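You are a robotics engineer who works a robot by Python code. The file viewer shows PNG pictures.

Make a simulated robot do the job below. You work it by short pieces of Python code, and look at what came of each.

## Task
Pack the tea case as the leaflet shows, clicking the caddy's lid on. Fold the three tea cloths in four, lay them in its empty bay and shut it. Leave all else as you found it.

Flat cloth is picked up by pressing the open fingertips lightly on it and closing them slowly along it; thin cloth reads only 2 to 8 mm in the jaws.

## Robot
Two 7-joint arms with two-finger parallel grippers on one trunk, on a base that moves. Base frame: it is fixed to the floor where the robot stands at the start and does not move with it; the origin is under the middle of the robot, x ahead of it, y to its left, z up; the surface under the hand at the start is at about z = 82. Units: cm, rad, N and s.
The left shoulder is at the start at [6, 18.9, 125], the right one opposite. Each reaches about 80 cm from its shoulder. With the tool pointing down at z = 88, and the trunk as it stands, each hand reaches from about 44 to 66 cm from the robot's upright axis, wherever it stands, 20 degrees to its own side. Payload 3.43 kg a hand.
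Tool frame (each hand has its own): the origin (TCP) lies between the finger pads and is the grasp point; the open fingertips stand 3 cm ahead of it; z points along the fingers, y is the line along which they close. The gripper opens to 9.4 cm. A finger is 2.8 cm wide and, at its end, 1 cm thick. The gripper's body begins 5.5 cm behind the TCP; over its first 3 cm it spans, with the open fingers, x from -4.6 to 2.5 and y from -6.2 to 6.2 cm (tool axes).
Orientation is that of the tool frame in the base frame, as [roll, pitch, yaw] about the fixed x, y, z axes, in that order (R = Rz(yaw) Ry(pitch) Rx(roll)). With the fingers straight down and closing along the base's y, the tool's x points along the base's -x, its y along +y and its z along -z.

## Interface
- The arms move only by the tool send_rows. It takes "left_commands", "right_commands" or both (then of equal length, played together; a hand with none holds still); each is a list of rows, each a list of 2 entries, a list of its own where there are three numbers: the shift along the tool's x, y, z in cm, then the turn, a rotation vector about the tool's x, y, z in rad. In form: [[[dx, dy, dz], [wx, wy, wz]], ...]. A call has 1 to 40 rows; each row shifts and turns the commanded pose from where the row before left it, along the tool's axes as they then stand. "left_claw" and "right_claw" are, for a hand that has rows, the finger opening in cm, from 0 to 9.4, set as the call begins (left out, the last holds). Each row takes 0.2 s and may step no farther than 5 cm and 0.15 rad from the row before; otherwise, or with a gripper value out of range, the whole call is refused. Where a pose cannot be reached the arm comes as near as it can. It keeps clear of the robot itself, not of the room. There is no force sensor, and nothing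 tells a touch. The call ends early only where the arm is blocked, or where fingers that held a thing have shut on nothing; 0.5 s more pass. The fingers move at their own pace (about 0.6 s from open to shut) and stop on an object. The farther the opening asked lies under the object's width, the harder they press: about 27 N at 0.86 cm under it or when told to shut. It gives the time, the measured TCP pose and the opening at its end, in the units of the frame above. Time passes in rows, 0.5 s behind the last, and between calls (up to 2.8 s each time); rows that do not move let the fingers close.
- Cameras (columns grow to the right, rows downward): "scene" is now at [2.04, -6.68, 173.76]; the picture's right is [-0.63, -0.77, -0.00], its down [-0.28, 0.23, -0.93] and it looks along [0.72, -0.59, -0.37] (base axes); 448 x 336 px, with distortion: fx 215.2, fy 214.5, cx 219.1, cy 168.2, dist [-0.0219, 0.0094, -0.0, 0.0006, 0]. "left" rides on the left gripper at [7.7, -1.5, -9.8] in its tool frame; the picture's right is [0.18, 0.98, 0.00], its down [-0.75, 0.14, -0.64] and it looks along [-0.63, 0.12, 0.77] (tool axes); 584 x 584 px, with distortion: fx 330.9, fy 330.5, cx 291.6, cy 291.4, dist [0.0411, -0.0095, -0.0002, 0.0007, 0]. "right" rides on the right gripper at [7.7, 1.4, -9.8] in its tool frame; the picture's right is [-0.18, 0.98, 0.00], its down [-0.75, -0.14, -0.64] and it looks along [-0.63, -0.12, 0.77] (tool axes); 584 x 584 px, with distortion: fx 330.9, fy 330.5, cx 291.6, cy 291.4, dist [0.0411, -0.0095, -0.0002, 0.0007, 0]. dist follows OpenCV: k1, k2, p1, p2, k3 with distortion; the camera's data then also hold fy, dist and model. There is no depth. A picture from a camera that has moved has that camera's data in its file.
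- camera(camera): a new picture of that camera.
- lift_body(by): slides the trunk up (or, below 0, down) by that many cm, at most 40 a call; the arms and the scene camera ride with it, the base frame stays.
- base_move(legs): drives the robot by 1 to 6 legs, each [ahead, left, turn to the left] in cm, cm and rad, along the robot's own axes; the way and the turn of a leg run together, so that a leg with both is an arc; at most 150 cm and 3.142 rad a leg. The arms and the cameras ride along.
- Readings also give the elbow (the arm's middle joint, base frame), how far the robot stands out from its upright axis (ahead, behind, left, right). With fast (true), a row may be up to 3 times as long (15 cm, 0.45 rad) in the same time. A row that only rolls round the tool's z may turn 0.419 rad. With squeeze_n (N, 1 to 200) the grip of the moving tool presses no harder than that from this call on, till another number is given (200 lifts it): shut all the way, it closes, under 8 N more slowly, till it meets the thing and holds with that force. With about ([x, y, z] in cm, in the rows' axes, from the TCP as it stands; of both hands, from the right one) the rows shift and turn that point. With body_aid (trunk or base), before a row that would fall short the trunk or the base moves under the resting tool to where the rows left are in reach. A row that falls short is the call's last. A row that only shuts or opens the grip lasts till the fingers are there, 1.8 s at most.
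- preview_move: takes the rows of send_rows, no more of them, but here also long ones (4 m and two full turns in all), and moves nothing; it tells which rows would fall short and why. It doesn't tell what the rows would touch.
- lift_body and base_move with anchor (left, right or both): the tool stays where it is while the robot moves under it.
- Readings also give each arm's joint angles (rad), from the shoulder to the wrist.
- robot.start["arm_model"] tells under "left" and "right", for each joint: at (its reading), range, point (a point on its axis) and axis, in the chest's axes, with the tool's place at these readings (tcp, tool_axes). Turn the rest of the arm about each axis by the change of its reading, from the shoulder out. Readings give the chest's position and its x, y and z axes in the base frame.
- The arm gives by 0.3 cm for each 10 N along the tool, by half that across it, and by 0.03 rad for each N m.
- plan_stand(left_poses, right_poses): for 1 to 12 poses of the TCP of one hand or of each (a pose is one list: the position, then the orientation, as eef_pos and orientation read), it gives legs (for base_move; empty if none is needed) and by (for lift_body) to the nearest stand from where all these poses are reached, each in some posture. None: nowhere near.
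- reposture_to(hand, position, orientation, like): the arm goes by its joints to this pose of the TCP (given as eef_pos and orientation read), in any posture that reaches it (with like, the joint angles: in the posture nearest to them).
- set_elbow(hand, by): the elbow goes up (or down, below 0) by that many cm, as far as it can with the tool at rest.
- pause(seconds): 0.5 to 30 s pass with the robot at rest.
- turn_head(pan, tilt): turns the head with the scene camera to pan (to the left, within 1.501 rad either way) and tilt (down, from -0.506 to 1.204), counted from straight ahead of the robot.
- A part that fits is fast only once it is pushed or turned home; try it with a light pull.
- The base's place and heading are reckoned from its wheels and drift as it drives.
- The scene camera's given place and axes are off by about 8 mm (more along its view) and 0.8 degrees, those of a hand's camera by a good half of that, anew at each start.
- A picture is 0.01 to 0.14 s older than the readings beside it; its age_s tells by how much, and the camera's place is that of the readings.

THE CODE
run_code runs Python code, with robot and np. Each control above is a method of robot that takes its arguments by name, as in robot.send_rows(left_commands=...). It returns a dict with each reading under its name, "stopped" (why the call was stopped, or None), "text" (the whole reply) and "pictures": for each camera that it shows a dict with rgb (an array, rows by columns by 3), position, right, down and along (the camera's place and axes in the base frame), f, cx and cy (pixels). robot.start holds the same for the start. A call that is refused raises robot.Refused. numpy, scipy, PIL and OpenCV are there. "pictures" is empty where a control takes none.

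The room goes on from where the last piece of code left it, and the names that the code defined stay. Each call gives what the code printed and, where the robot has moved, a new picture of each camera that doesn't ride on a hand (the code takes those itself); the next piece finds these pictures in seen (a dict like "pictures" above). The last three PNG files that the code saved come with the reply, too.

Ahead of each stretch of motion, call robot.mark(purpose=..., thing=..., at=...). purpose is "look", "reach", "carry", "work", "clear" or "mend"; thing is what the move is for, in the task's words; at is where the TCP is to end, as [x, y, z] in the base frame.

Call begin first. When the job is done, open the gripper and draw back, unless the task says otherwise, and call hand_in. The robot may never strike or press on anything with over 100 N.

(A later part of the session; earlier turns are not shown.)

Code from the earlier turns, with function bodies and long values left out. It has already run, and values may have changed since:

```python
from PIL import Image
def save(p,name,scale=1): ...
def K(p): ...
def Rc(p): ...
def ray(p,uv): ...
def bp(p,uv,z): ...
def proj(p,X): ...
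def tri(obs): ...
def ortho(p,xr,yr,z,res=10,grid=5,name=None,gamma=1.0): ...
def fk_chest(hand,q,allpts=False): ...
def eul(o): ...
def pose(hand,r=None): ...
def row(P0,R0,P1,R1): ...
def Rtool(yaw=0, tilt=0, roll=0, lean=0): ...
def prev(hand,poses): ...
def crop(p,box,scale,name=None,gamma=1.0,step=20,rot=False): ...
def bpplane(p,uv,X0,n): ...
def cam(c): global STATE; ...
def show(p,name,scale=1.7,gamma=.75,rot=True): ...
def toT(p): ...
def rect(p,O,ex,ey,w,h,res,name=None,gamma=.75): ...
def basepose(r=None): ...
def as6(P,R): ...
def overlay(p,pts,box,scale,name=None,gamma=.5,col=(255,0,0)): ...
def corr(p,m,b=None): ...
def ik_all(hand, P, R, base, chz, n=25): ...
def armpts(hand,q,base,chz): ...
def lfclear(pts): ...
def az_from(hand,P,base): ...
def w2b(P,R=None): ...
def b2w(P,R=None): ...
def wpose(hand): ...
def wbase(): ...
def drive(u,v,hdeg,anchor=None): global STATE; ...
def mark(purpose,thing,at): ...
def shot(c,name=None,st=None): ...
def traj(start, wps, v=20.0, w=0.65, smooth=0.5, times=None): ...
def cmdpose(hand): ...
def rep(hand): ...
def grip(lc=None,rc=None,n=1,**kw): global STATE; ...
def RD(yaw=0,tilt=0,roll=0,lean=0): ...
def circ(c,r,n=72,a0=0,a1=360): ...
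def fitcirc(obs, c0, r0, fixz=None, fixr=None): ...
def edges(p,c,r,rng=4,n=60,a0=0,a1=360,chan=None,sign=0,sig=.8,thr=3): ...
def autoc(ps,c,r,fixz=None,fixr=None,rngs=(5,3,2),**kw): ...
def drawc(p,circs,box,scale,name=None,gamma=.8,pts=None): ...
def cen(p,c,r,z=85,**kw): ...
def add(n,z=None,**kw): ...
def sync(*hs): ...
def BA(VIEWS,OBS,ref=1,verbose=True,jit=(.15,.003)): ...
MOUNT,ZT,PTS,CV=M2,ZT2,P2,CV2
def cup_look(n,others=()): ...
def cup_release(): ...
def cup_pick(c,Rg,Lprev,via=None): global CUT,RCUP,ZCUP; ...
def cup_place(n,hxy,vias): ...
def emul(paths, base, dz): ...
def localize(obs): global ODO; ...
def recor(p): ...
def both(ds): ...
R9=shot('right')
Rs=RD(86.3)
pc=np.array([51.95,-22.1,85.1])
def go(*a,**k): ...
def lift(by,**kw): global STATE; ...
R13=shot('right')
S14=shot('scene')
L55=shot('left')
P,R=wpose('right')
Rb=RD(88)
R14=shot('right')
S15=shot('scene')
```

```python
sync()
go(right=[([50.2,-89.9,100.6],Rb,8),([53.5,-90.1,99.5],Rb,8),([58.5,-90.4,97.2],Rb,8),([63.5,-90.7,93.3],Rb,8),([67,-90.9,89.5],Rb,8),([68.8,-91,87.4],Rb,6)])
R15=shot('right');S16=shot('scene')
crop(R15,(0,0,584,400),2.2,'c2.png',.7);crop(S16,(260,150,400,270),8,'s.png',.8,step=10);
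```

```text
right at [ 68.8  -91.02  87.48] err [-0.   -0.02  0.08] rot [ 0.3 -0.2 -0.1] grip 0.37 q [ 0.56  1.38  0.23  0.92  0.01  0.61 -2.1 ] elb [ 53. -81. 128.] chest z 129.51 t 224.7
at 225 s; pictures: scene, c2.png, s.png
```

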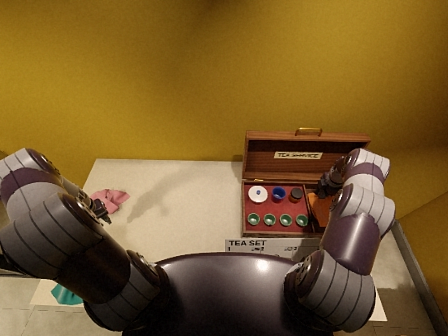

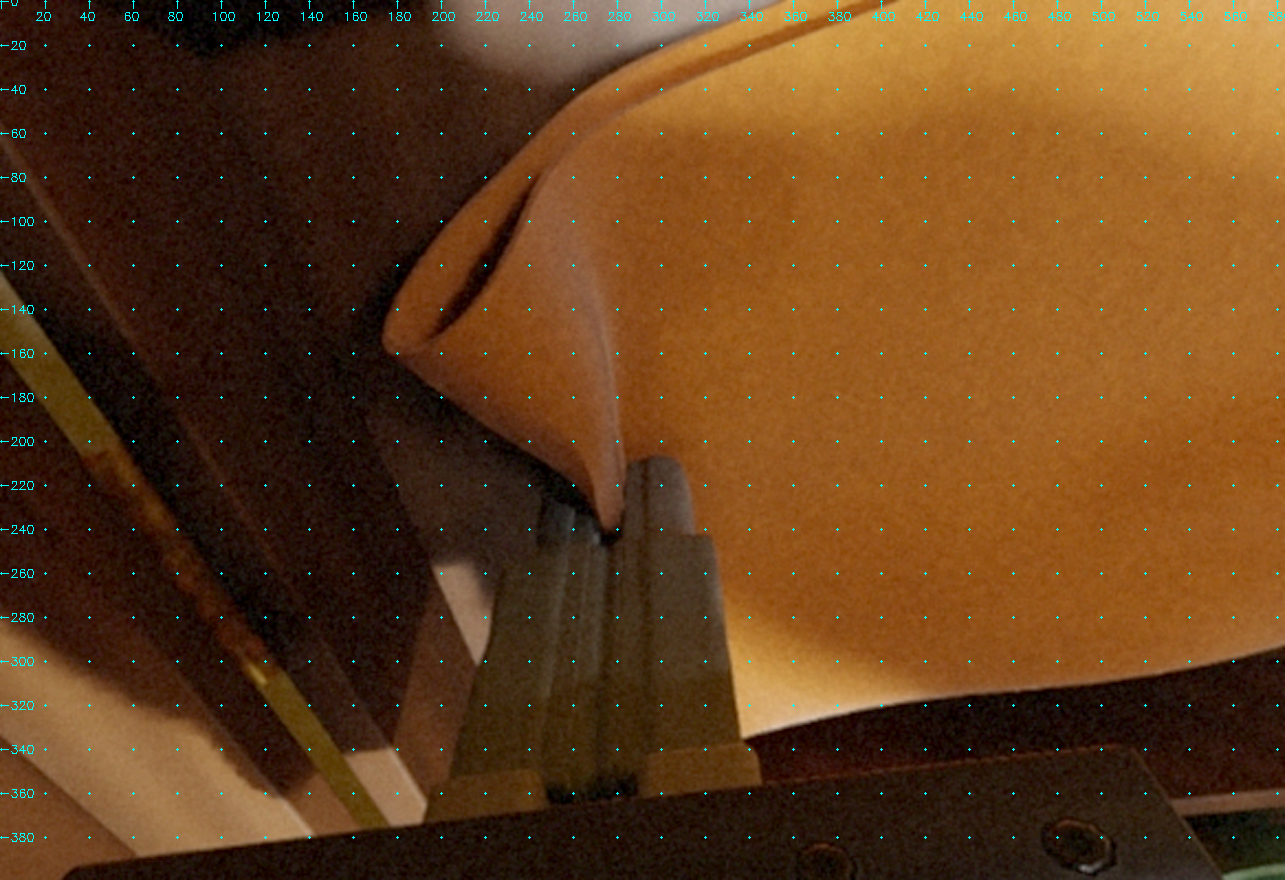

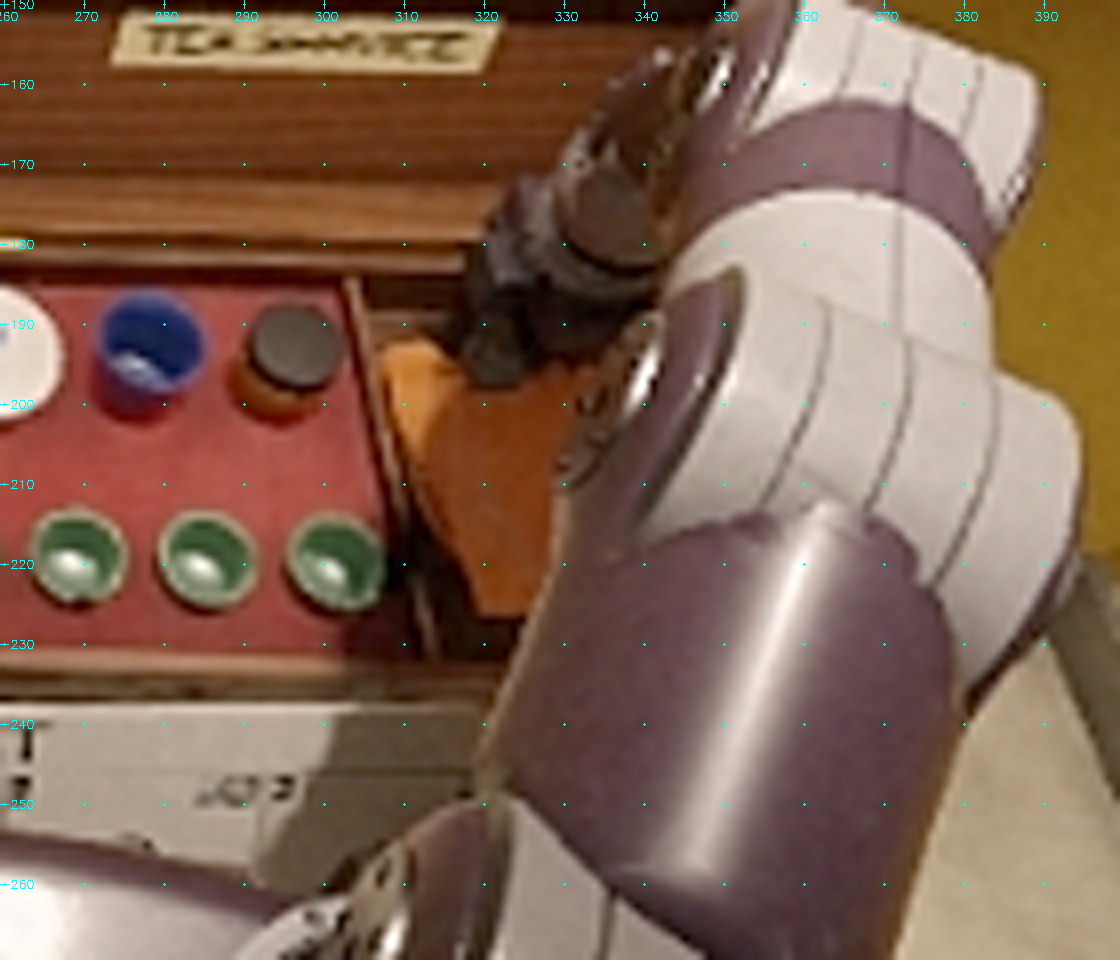

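```python
mark('clear','the orange tea cloth',[60,-86,103])
grip(rc=2.2)
go(right=[([69,-91,92],Rb,8),([63,-89,100],Rb,14),([60,-85,103],RD(84),14)])
R16=shot('right');S17=shot('scene')
ortho(R16,(46,78),(-104,-76),83.9,res=28,name='c1.png',gamma=.7);crop(R16,(0,0,584,400),2.2,'c2.png',.7);
```

```text
right at [ 68.83 -91.    87.4 ] err [0.03 0.   0.  ] rot [-0.  -0.1 -0.1] grip 2.18 q [ 0.56  1.39  0.23  0.92  0.    0.6  -2.09] elb [ 53. -81. 128.] chest z 129.5 t 225.5
right at [ 59.95 -84.95 103.  ] err [-0.05  0.05 -0.  ] rot [-0.3 -0.3  0.1] grip 2.18 q [ 0.54  0.61  0.47  1.65  0.    0.4  -2.01] elb [ 48. -78. 147.] chest z 129.5 t 228.2
at 228 s; pictures: scene, c1.png, c2.png
```

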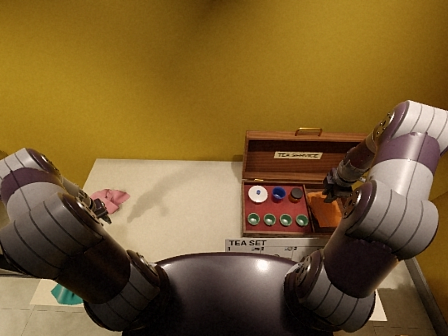

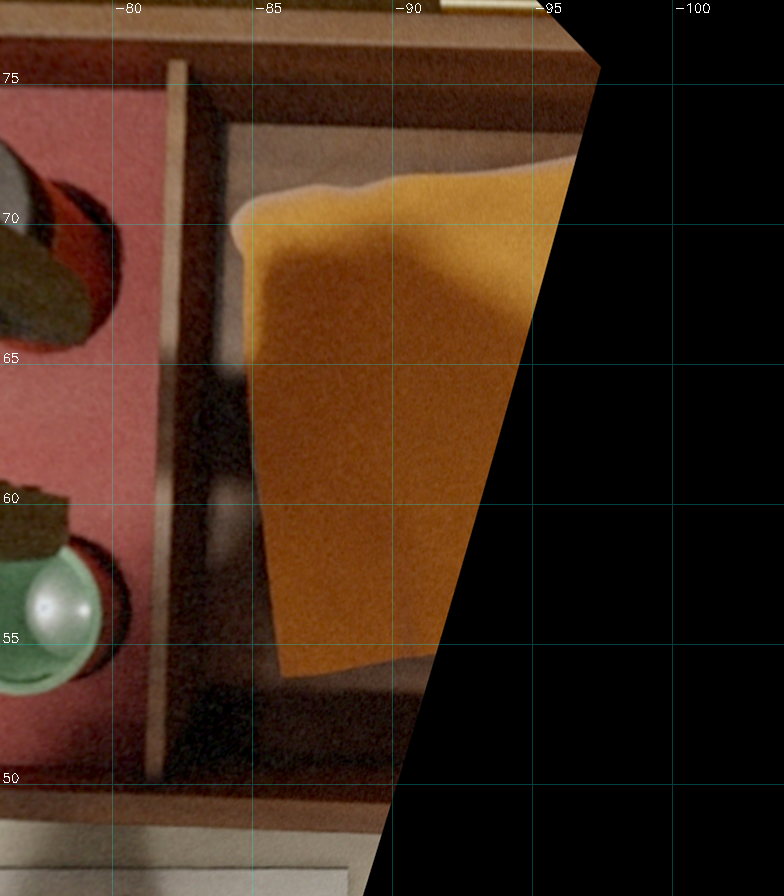

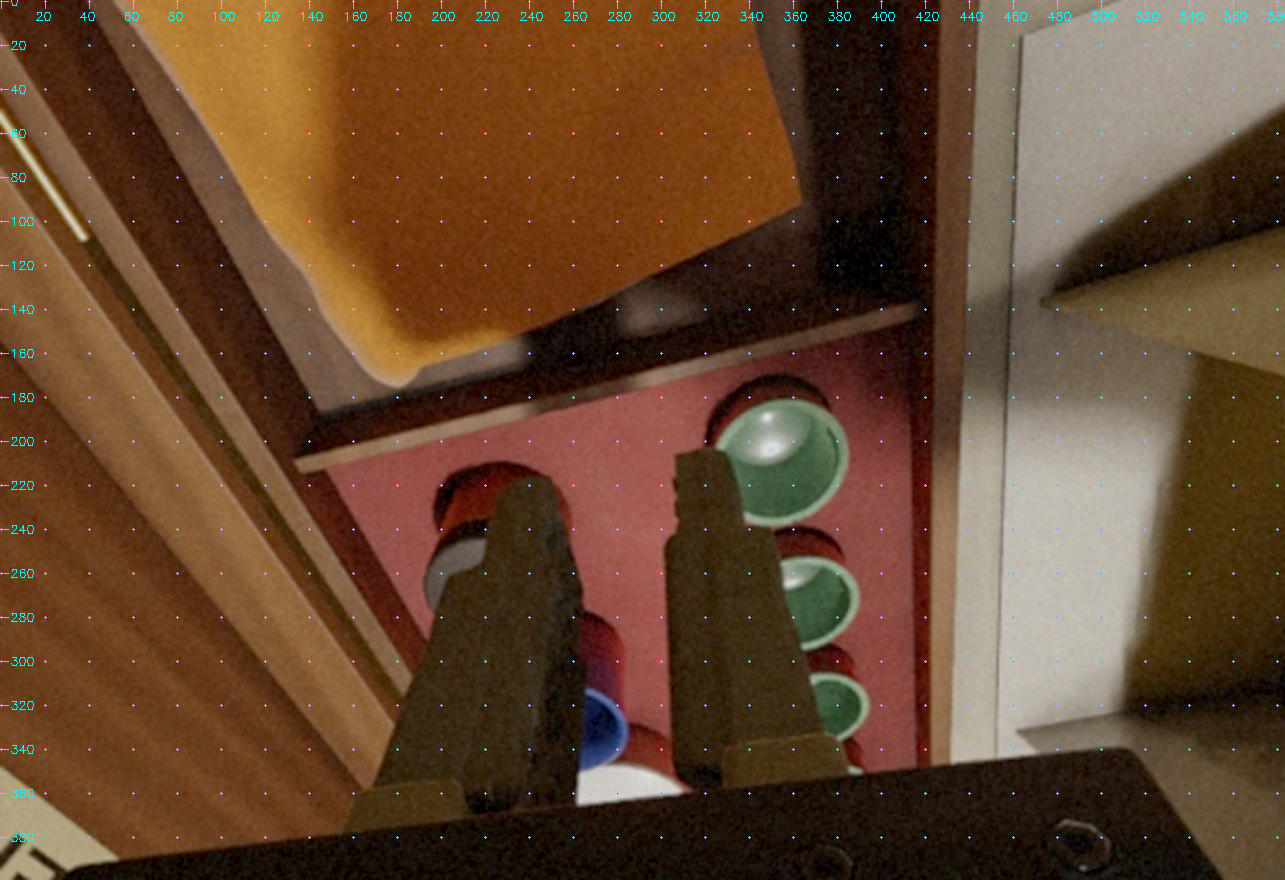

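```python
mark('reach','the teal tea cloth',[53.4,-45,103])
drive(2,-24,22);STN=5
rep('left');rep('right')
L56=shot('left');R17=shot('right');S18=shot('scene','S18')
crop(S18,(60,80,448,300),3.6,'s.png',.8,step=10);show(L56,'l.png',1.6);show(R17,'r.png',1.6)
```

```text
drive [-13.6  25.6] 0.378 stopped None took 2.5 base [  1.86 -23.7 ] 21.86
left at [13.95 30.91 96.99] grip 2.95 q [ 0.83  0.5   0.98  1.28  0.01  0.38 -0.22] elb [  9.  18. 141.] chest z 129.53 t 230.7
right at [ 53.06 -45.13 103.11] grip 2.18 q [ 0.55  0.61  0.47  1.64  0.01  0.41 -2.02] elb [ 39. -43. 147.] chest z 129.53 t 230.7
at 231 s; pictures: scene, s.png, l.png, r.png
```

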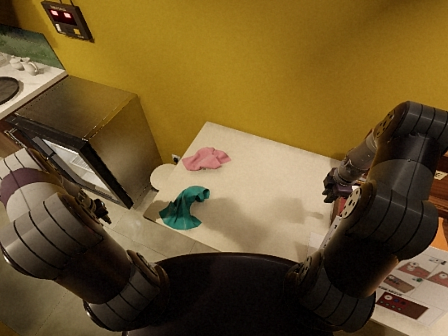

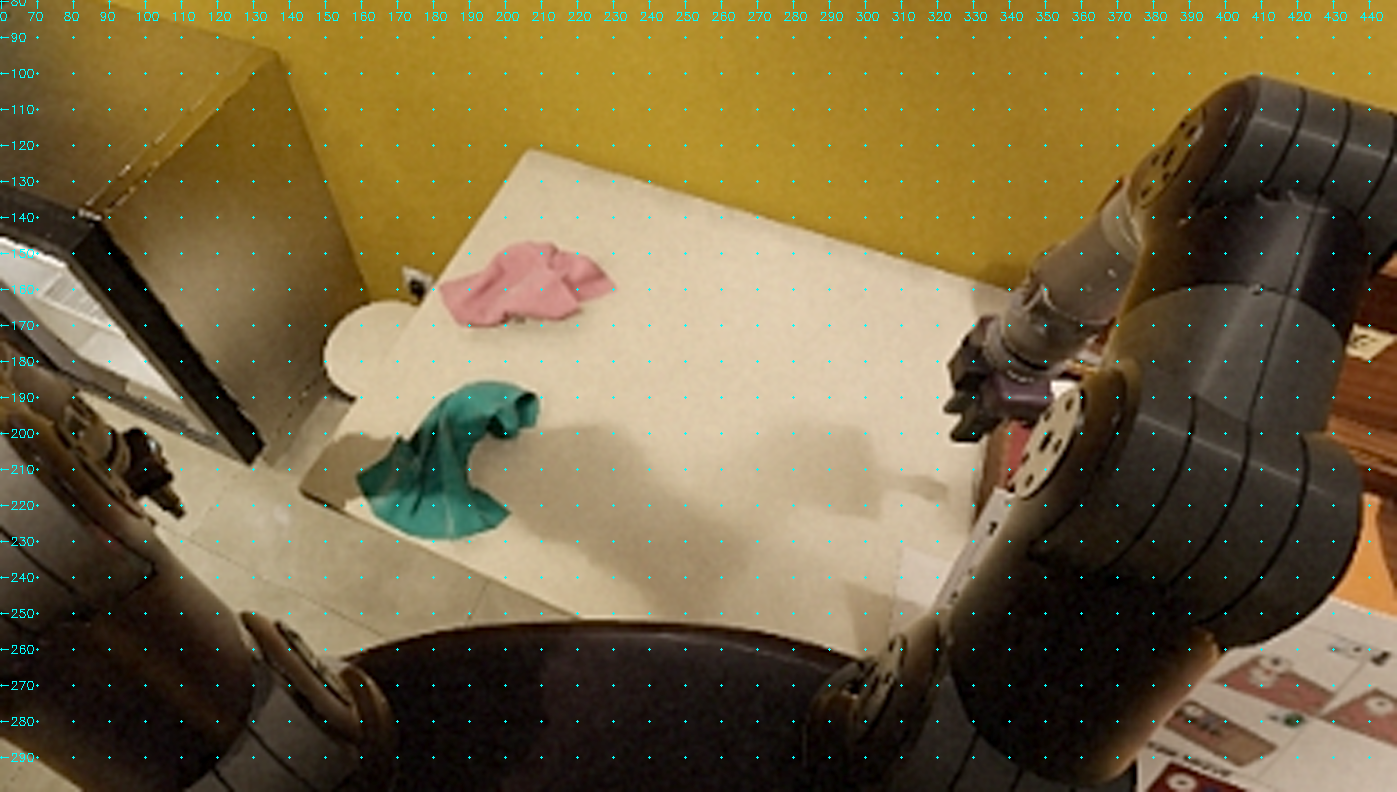

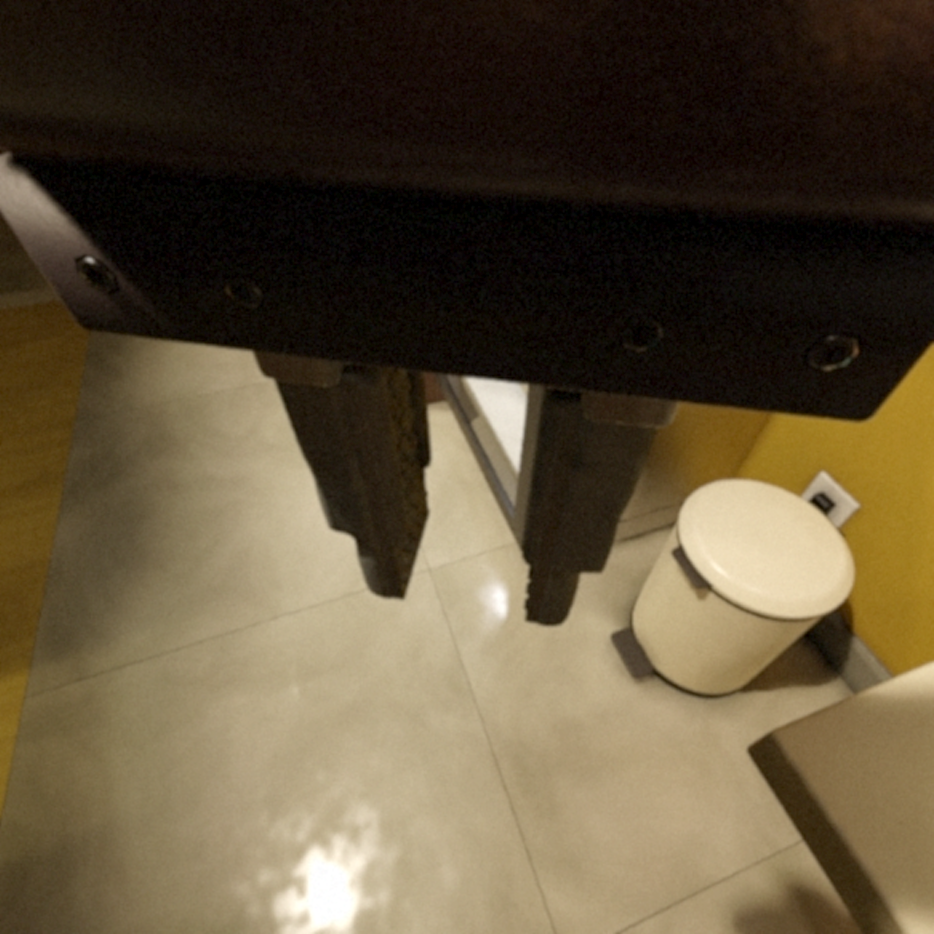

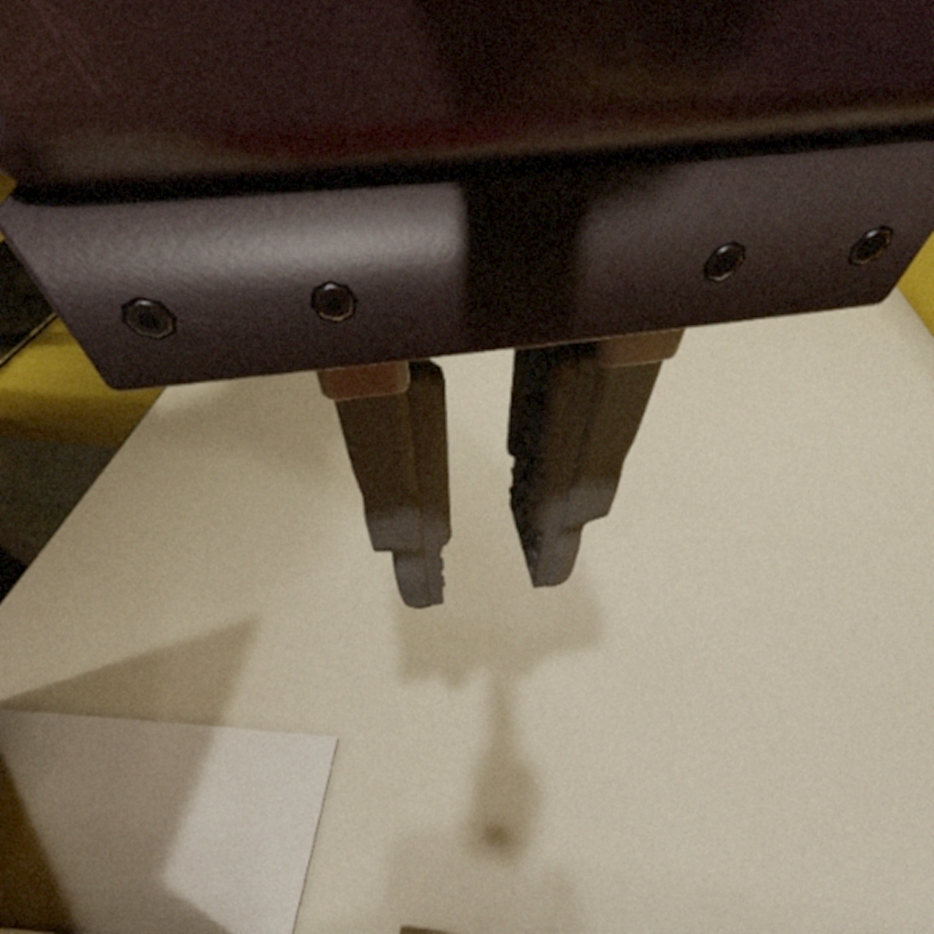

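```python
localize([(S18,{'tealA':(201,222),'tealB':(159,213),'tabNL':(143,216),'tabFL':(206,121),'pinkL':(181.5,160.3),'lfTL':(336,214.5)})])
S18=recor(S18);L56=recor(L56)
print('wall',bp(L56,[(584-90/1.6,584-335/1.6),(584-0,584-830/1.6)],0).round(0))
a=ortho(CV['L0'],(20,54),(-8,26),82.6,res=21,gamma=.6);b=ortho(S18,(20,54),(-8,26),82.6,res=21,gamma=.6)
Image.fromarray(np.hstack([a,b])).save('c1.png')
a=ortho(R9,(20,54),(-8,26),82.6,res=21,gamma=.6);b=ortho(R13,(20,54),(-8,26),82.6,res=21,gamma=.6)
Image.fromarray(np.hstack([a,b])).save('c2.png')
```

```text
ODO [-0.05  0.28] -0.94 rms 0.53 base [  1.8  -23.09   0.37]
wall [[-46. 210.   0.]
 [-54.  66.  -0.]]
at 231 s; pictures: c1.png, c2.png
```

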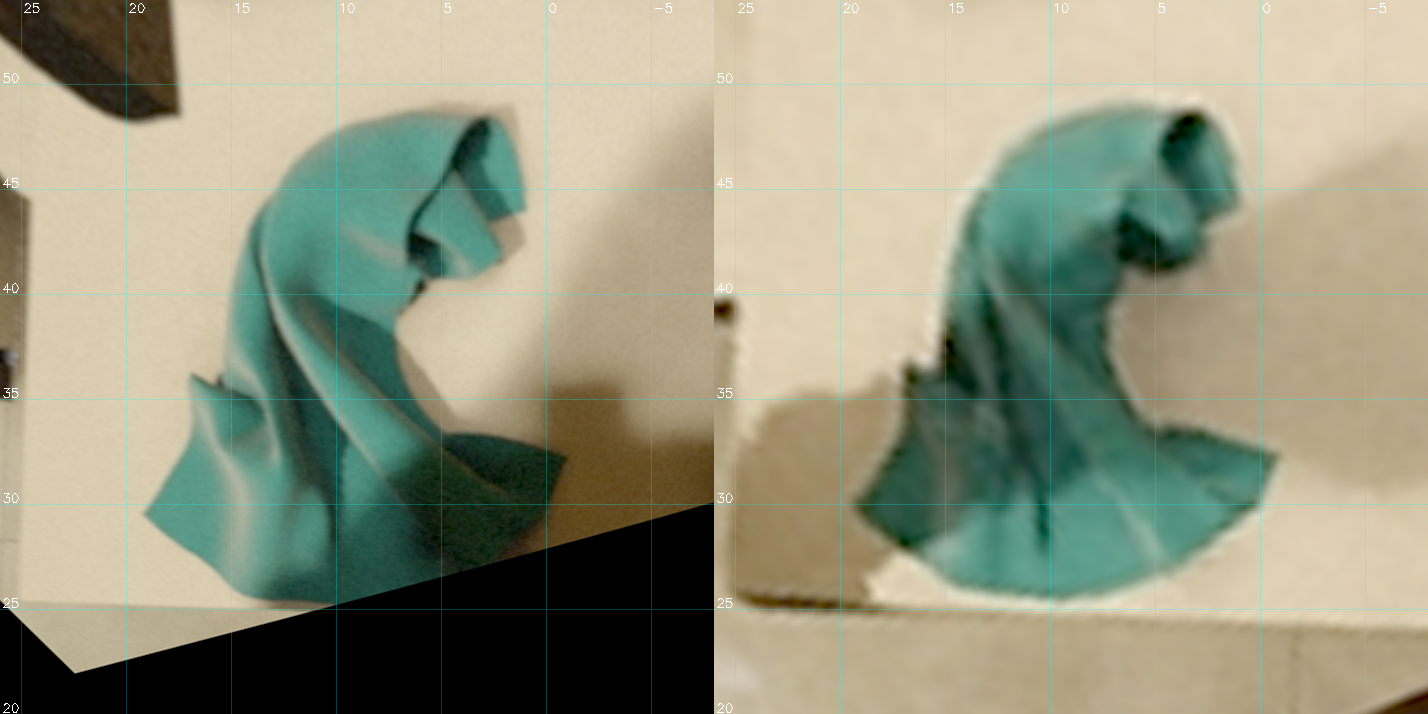

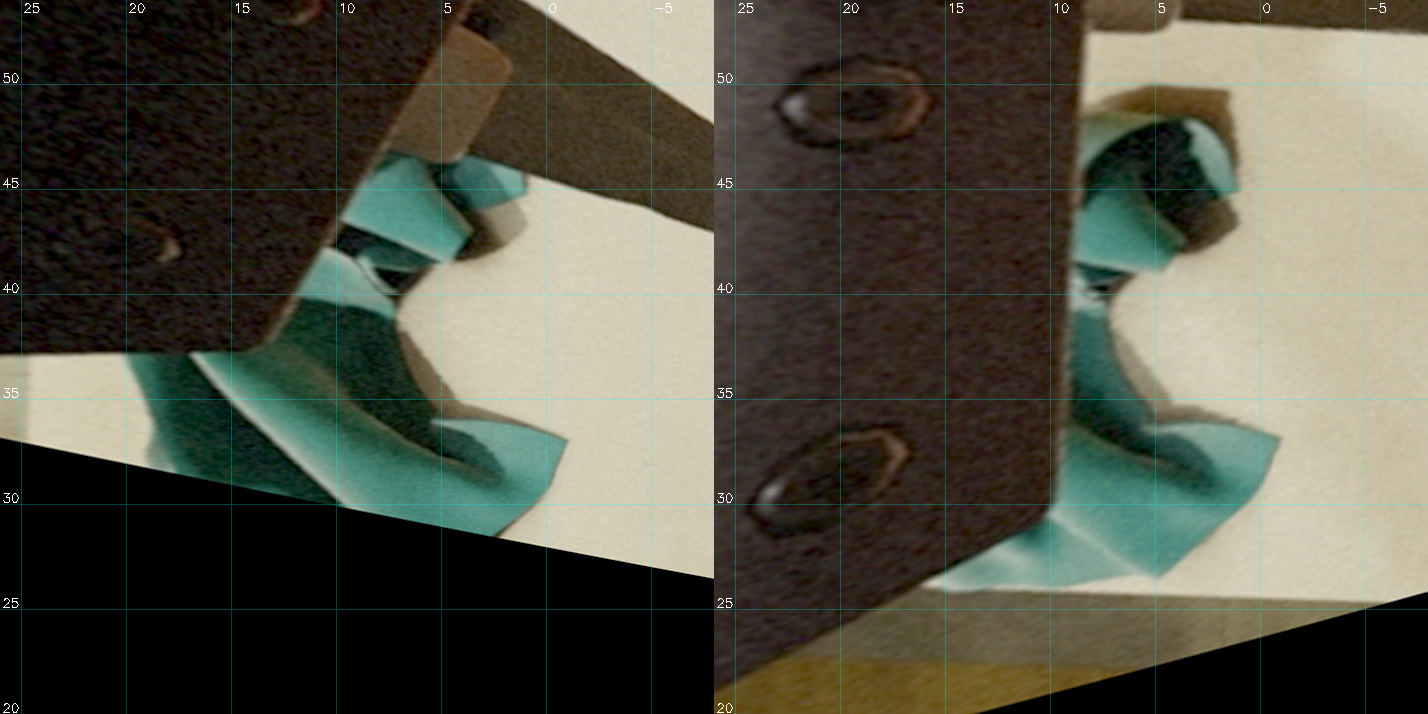

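```python
sync()
mark('reach','the teal tea cloth',[30.3,1.25,94])
go(left=[([21,29,99],RD(15)),([27,24,99],RD(-25))],right=[([44,-20,100],RD(75)),([30.3,0.5,94],RD(50))],lc=3.8,rc=3.8)
L57=shot('left');R18=shot('right')
a=ortho(L57,(20,44),(-6,24),82.4,res=24,gamma=.6);b=ortho(R18,(20,44),(-6,24),82.4,res=24,gamma=.6)
Image.fromarray(np.hstack([a,b])).save('c1.png');show(R18,'r.png',1.8,.7)
```

```text
left at [27.11 24.02 99.01] err [0.11 0.02 0.01] rot [-0.   0.   0.2] grip 3.74 q [ 0.43  0.47  0.94  1.31 -0.    0.42 -1.23] elb [ 17.  14. 143.] chest z 129.51 t 234.4
right at [30.29  0.47 93.97] err [-0.01 -0.03 -0.03] rot [-0.   0.3  0.1] grip 3.78 q [-0.81  0.92  0.47  1.38  0.01  0.37  0.3 ] elb [ 25. -12. 139.] chest z 129.51 t 234.4
at 234 s; pictures: scene, c1.png, r.png
```

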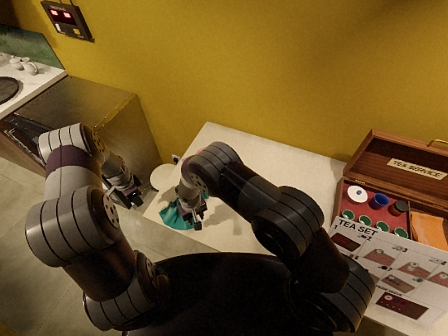

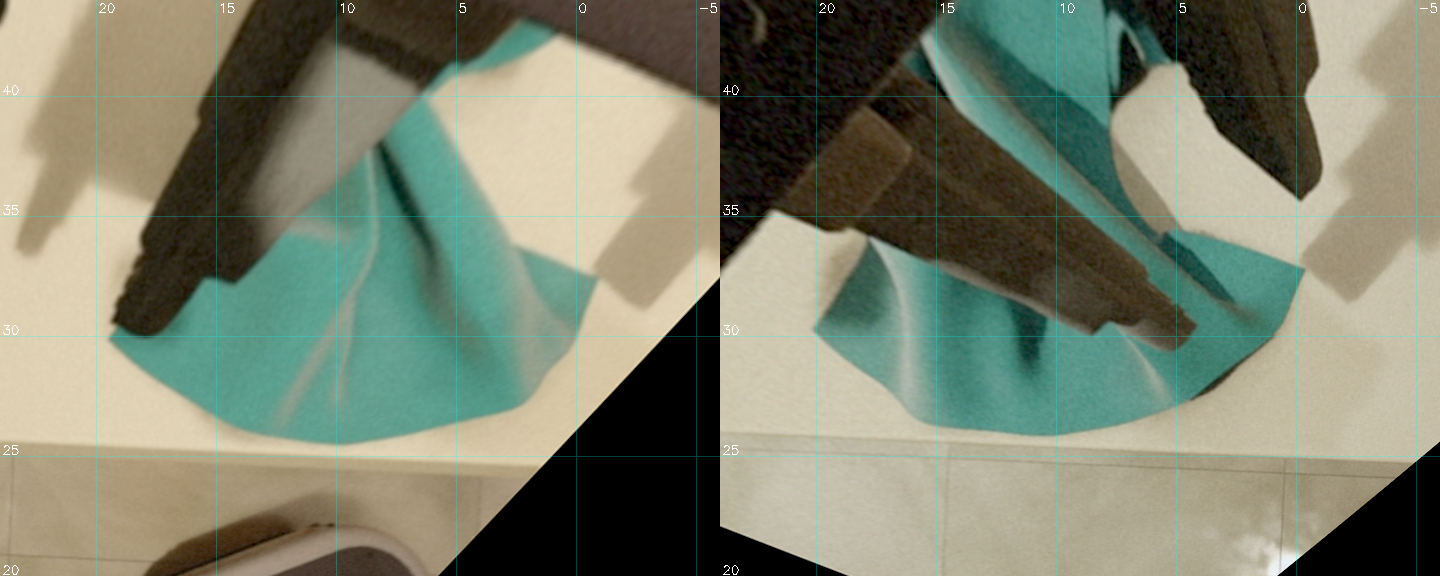

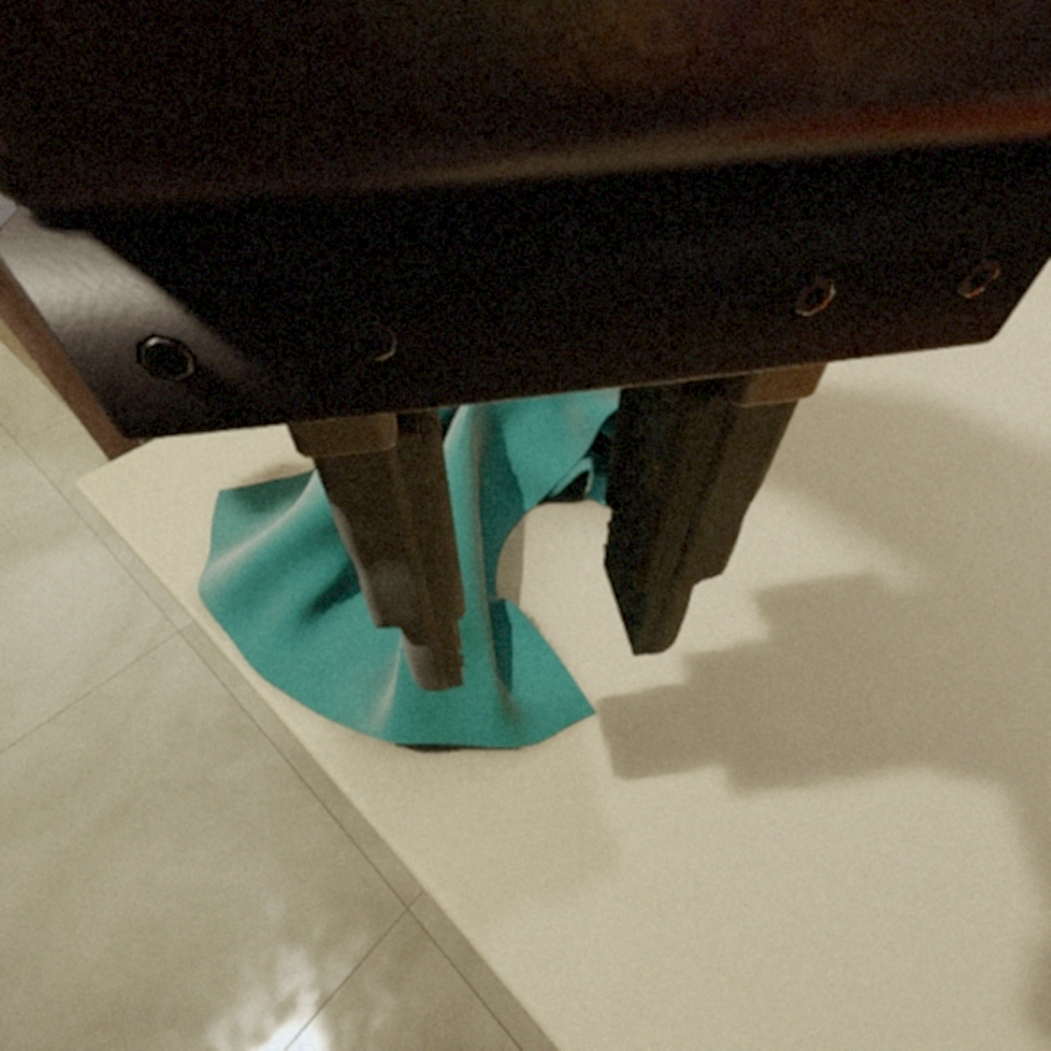

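```python
sync();pa=np.array([30.4,2.0,85.0]);Ra=RD(52)
mark('reach','the teal tea cloth',pa)
go(right=[(pa+[0,0,3],Ra,10),(pa,Ra,4)],rc=3.8)
R19=shot('right')
mark('work','the teal tea cloth: pinch its corner',pa)
grip(rc=0,squeeze_n=7.5)
R20=shot('right');L58=shot('left')
a=crop(R19,(110,90,450,370),2.2,None,.6);b=crop(R20,(110,90,450,370),2.2,None,.6);Image.fromarray(np.hstack([a,b])).save('c1.png')
```

```text
right at [30.5   2.14 85.28] err [0.1  0.14 0.28] rot [ 0.1 -0.1 -0.1] grip 3.76 q [-0.82  1.24  0.42  1.11  0.    0.37  0.28] elb [ 26. -10. 130.] chest z 129.52 t 236.6
right at [30.52  2.19 85.27] err [0.12 0.19 0.27] rot [ 0.4 -0.4  0.1] grip 0.26 q [-0.83  1.24  0.42  1.12 -0.01  0.36  0.3 ] elb [ 26. -10. 130.] chest z 129.51 t 239.3
at 239 s; pictures: scene, c1.png
```

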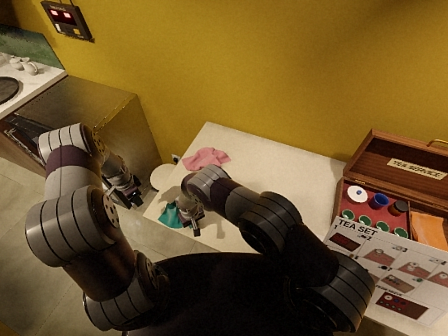

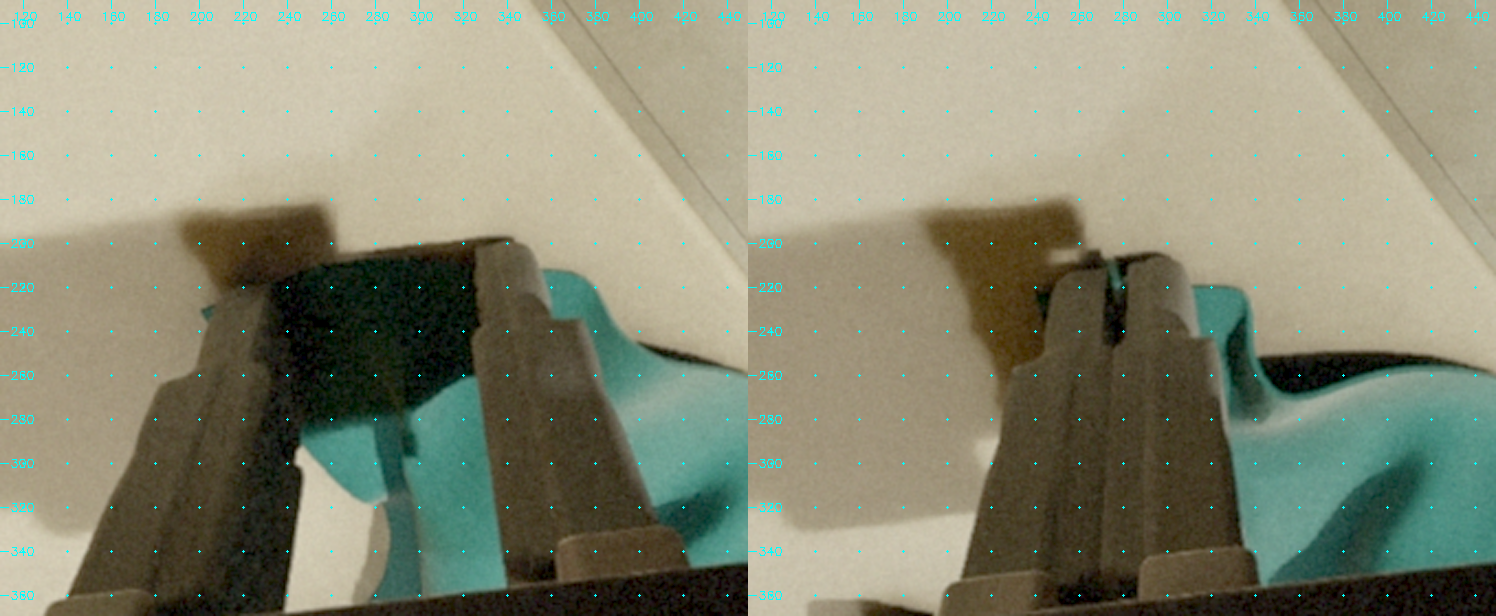

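```python
mark('reach','the teal tea cloth: its other corner',[29.2,16.9,92])
go(left=[([28,21,96],RD(-33)),([29,17.5,92.5],RD(-37))],right=[([30.6,1.5,86.5],RD(40)),([31,-0.9,87],RD(15))],lc=3.2,rc=0,squeeze_n=20,pre=1)
L59=shot('left');R21=shot('right')
a=ortho(L59,(20,44),(-6,24),82.4,res=24,gamma=.6);b=ortho(R21,(20,44),(-6,24),82.4,res=24,gamma=.6)
Image.fromarray(np.hstack([a,b])).save('c1.png')
```

```text
left at [29.   17.57 92.48] err [-0.    0.07 -0.02] rot [-0.1  0.1  0.1] grip 3.15 q [ 0.27  0.6   1.01  1.27 -0.    0.26 -1.28] elb [ 21.  11. 138.] chest z 129.52 t 241.8
right at [31.11 -0.82 87.05] err [0.11 0.08 0.05] rot [ 0.1  0.  -0. ] grip 0.26 q [-0.78  1.11  0.49  1.25  0.    0.28  0.89] elb [ 27. -11. 133.] chest z 129.52 t 241.8
at 242 s; pictures: scene, c1.png
```

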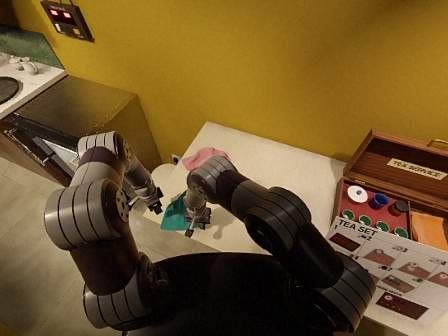

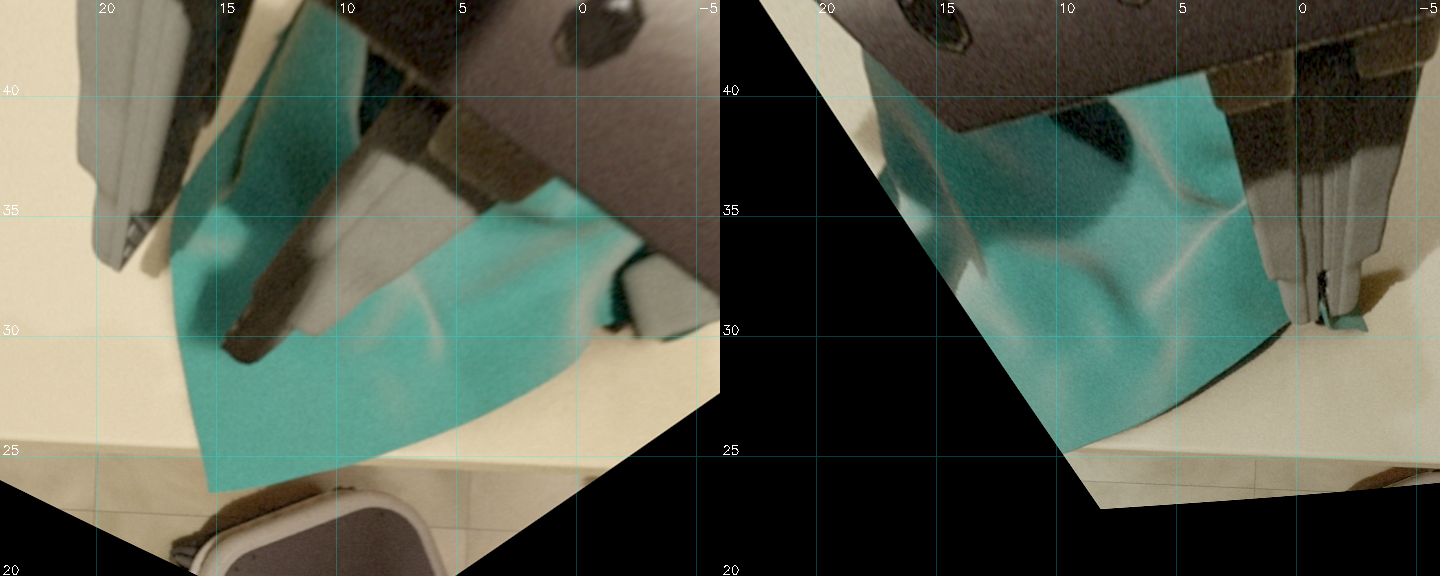

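```python
mark('mend','the teal tea cloth',[34.5,-1,86.5])
go(right=[([34.5,-1,86.5],RD(27),6)],w=.4)
L60=shot('left');R22=shot('right')
a=ortho(L60,(20,44),(-6,24),82.4,res=24,gamma=.6);b=ortho(R22,(20,44),(-6,24),82.4,res=24,gamma=.6)
Image.fromarray(np.hstack([a,b])).save('c1.png')
```

```text
right at [34.62 -0.97 86.58] err [0.12 0.03 0.08] rot [-0.1 -0.2  0.1] grip 0.26 q [-0.71  1.16  0.46  1.19 -0.01  0.33  0.62] elb [ 29. -12. 132.] chest z 129.52 t 243.5
at 244 s; pictures: scene, c1.png
```

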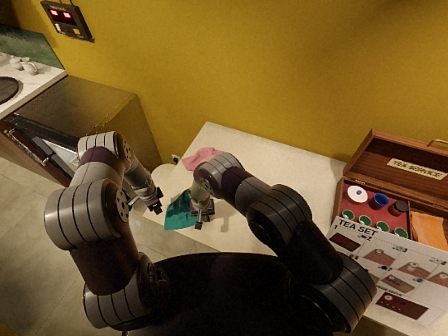

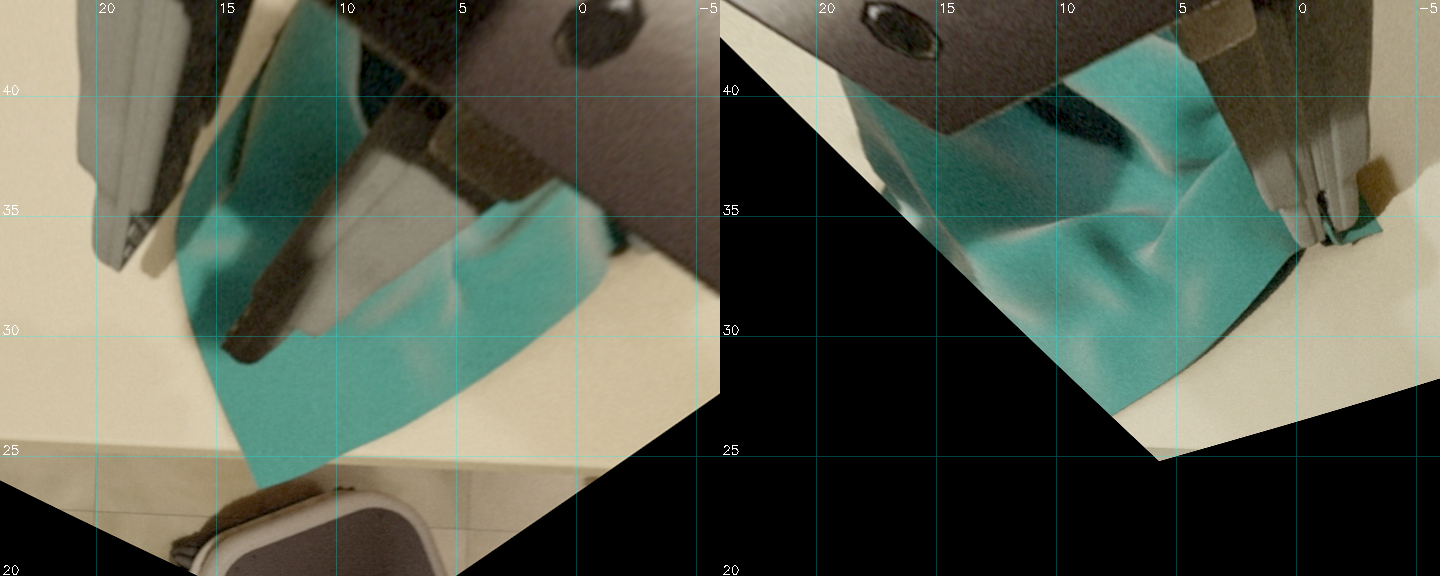

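```python
mark('mend','the teal tea cloth',[41,-4,86.5])
go(left=[([30,10.5,93],RD(20),8)],right=[([41,-4,86.5],RD(33),7)],w=.6)
L61=shot('left');R23=shot('right')
a=ortho(L61,(20,44),(-6,24),82.4,res=24,gamma=.6);b=ortho(R23,(20,44),(-6,24),82.4,res=24,gamma=.6)
Image.fromarray(np.hstack([a,b])).save('c1.png')
```

```text
left at [29.98 10.48 93.  ] err [-0.02 -0.02  0.  ] rot [ 0.2  0.2 -0.4] grip 3.15 q [ 0.07  0.5   1.08  1.36 -0.02  0.2  -0.07] elb [ 22.   7. 139.] chest z 129.12 t 246.7
right at [41.13 -3.95 86.55] err [0.13 0.05 0.05] rot [-0.2 -0.3  0. ] grip 0.26 q [-0.55  1.19  0.42  1.17 -0.02  0.37  0.35] elb [ 33. -14. 131.] chest z 129.12 t 246.7
at 247 s; pictures: scene, c1.png
```

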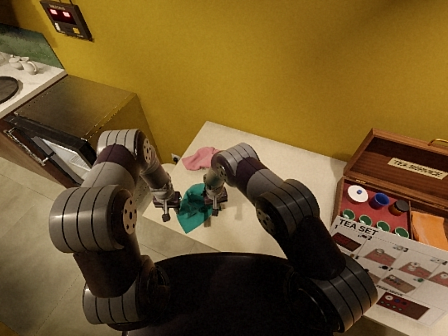

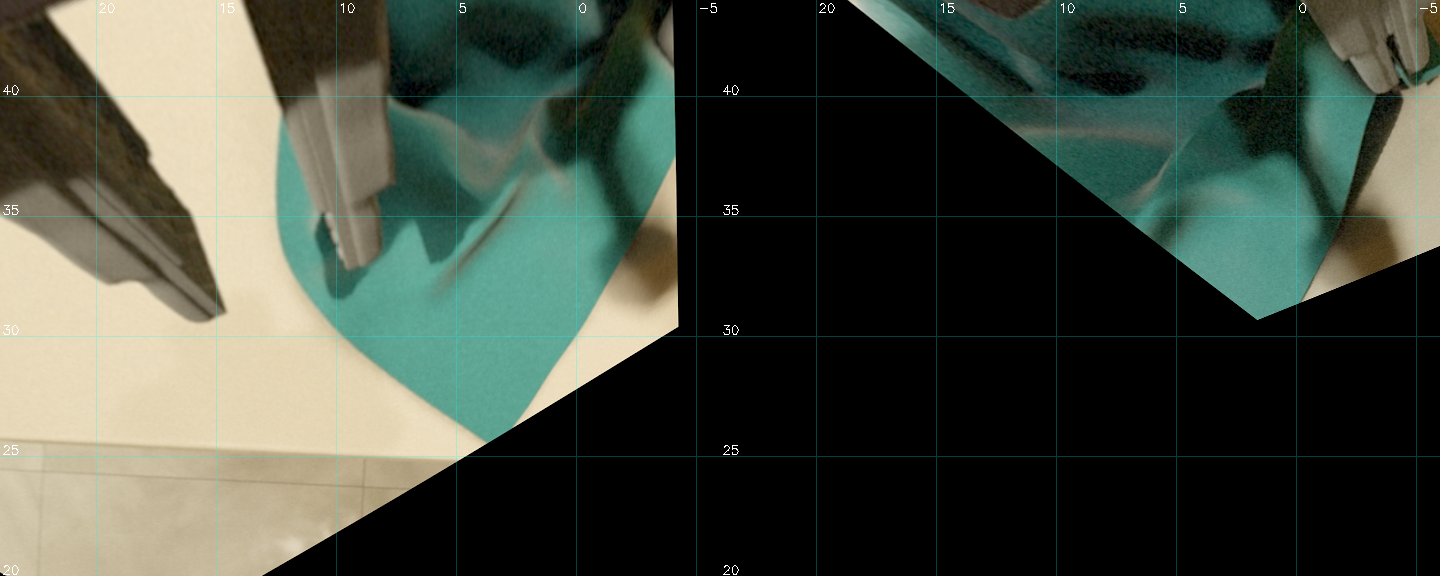

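```python
def tip(hand):
    P,R=cmdpose(hand);return P+3*R[:,2]
def at(t,R,v=None): 
    x=(np.array(t,float)-3*R[:,2],R);return x if v is None else x+(v,)
tr=tip('right');Rr=RD(35,0,0,22);Rl=RD(56);pb=np.array([28.05,2.85,85.0])
sync('left')
mark('reach','the teal tea cloth: its other corner',pb)
go(left=[(pb+[0,1,5],Rl,10),(pb+[0,0,2],Rl,8)],right=[at(tr,RD(34,0,0,18)),at(tr,Rr)],lc=3.0)
L62=shot('left')
ortho(L62,(20,44),(-10,16),82.4,res=30,gamma=.6,name='c1.png');
```

```text
left at [28.08  2.8  87.01] err [ 0.03 -0.05  0.01] rot [-0.  -0.2  0.1] grip 3.15 q [-0.15  0.63  1.2   1.3   0.08  0.01  0.68] elb [ 24.   2. 135.] chest z 129.13 t 249.6
right at [41.78 -4.89 86.35] err [0.14 0.04 0.07] rot [ 0.  -0.2 -0. ] grip 0.26 q [-0.34  1.09  0.7   0.98  0.9   0.49 -0.73] elb [ 36. -20. 130.] chest z 129.13 t 249.6
at 250 s; pictures: scene, c1.png
```

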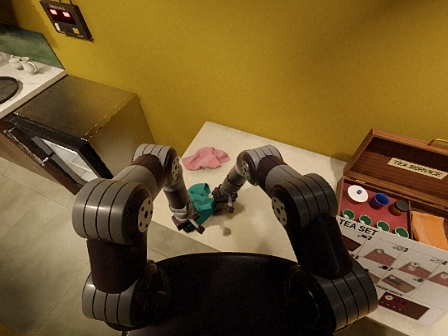

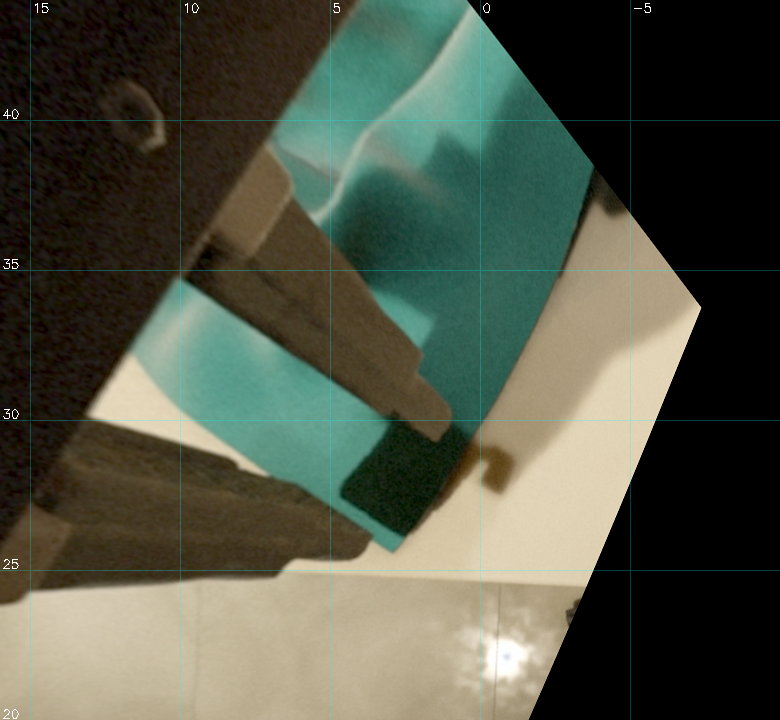

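```python
pb=np.array([28.25,2.3,85.0])
go(left=[(pb+[0,0,1],Rl,5),(pb,Rl,3)])
mark('work','the teal tea cloth: pinch its corner',pb)
grip(lc=0,squeeze_n=7.5)
L63=shot('left');R24=shot('right')
a=crop(L63,(110,90,450,370),2.2,None,.6);b=crop(R24,(110,90,450,370),2.2,None,.6);Image.fromarray(np.hstack([a,b])).save('c1.png')
print(np.linalg.norm(tip('left')-tip('right')))
```

```text
left at [28.31  2.26 85.28] err [ 0.06 -0.04  0.28] rot [-0.1 -0.2 -0. ] grip 2.86 q [-0.17  0.7   1.2   1.23  0.09  0.    0.69] elb [ 24.   1. 133.] chest z 129.13 t 251.2
left at [28.28  2.26 85.29] err [ 0.03 -0.04  0.29] rot [-0.  -0.2  0.4] grip 0.24 q [-0.17  0.7   1.2   1.23  0.1   0.    0.69] elb [ 24.   1. 133.] chest z 129.12 t 253.2
14.300437056258097
at 253 s; pictures: scene, c1.png
```

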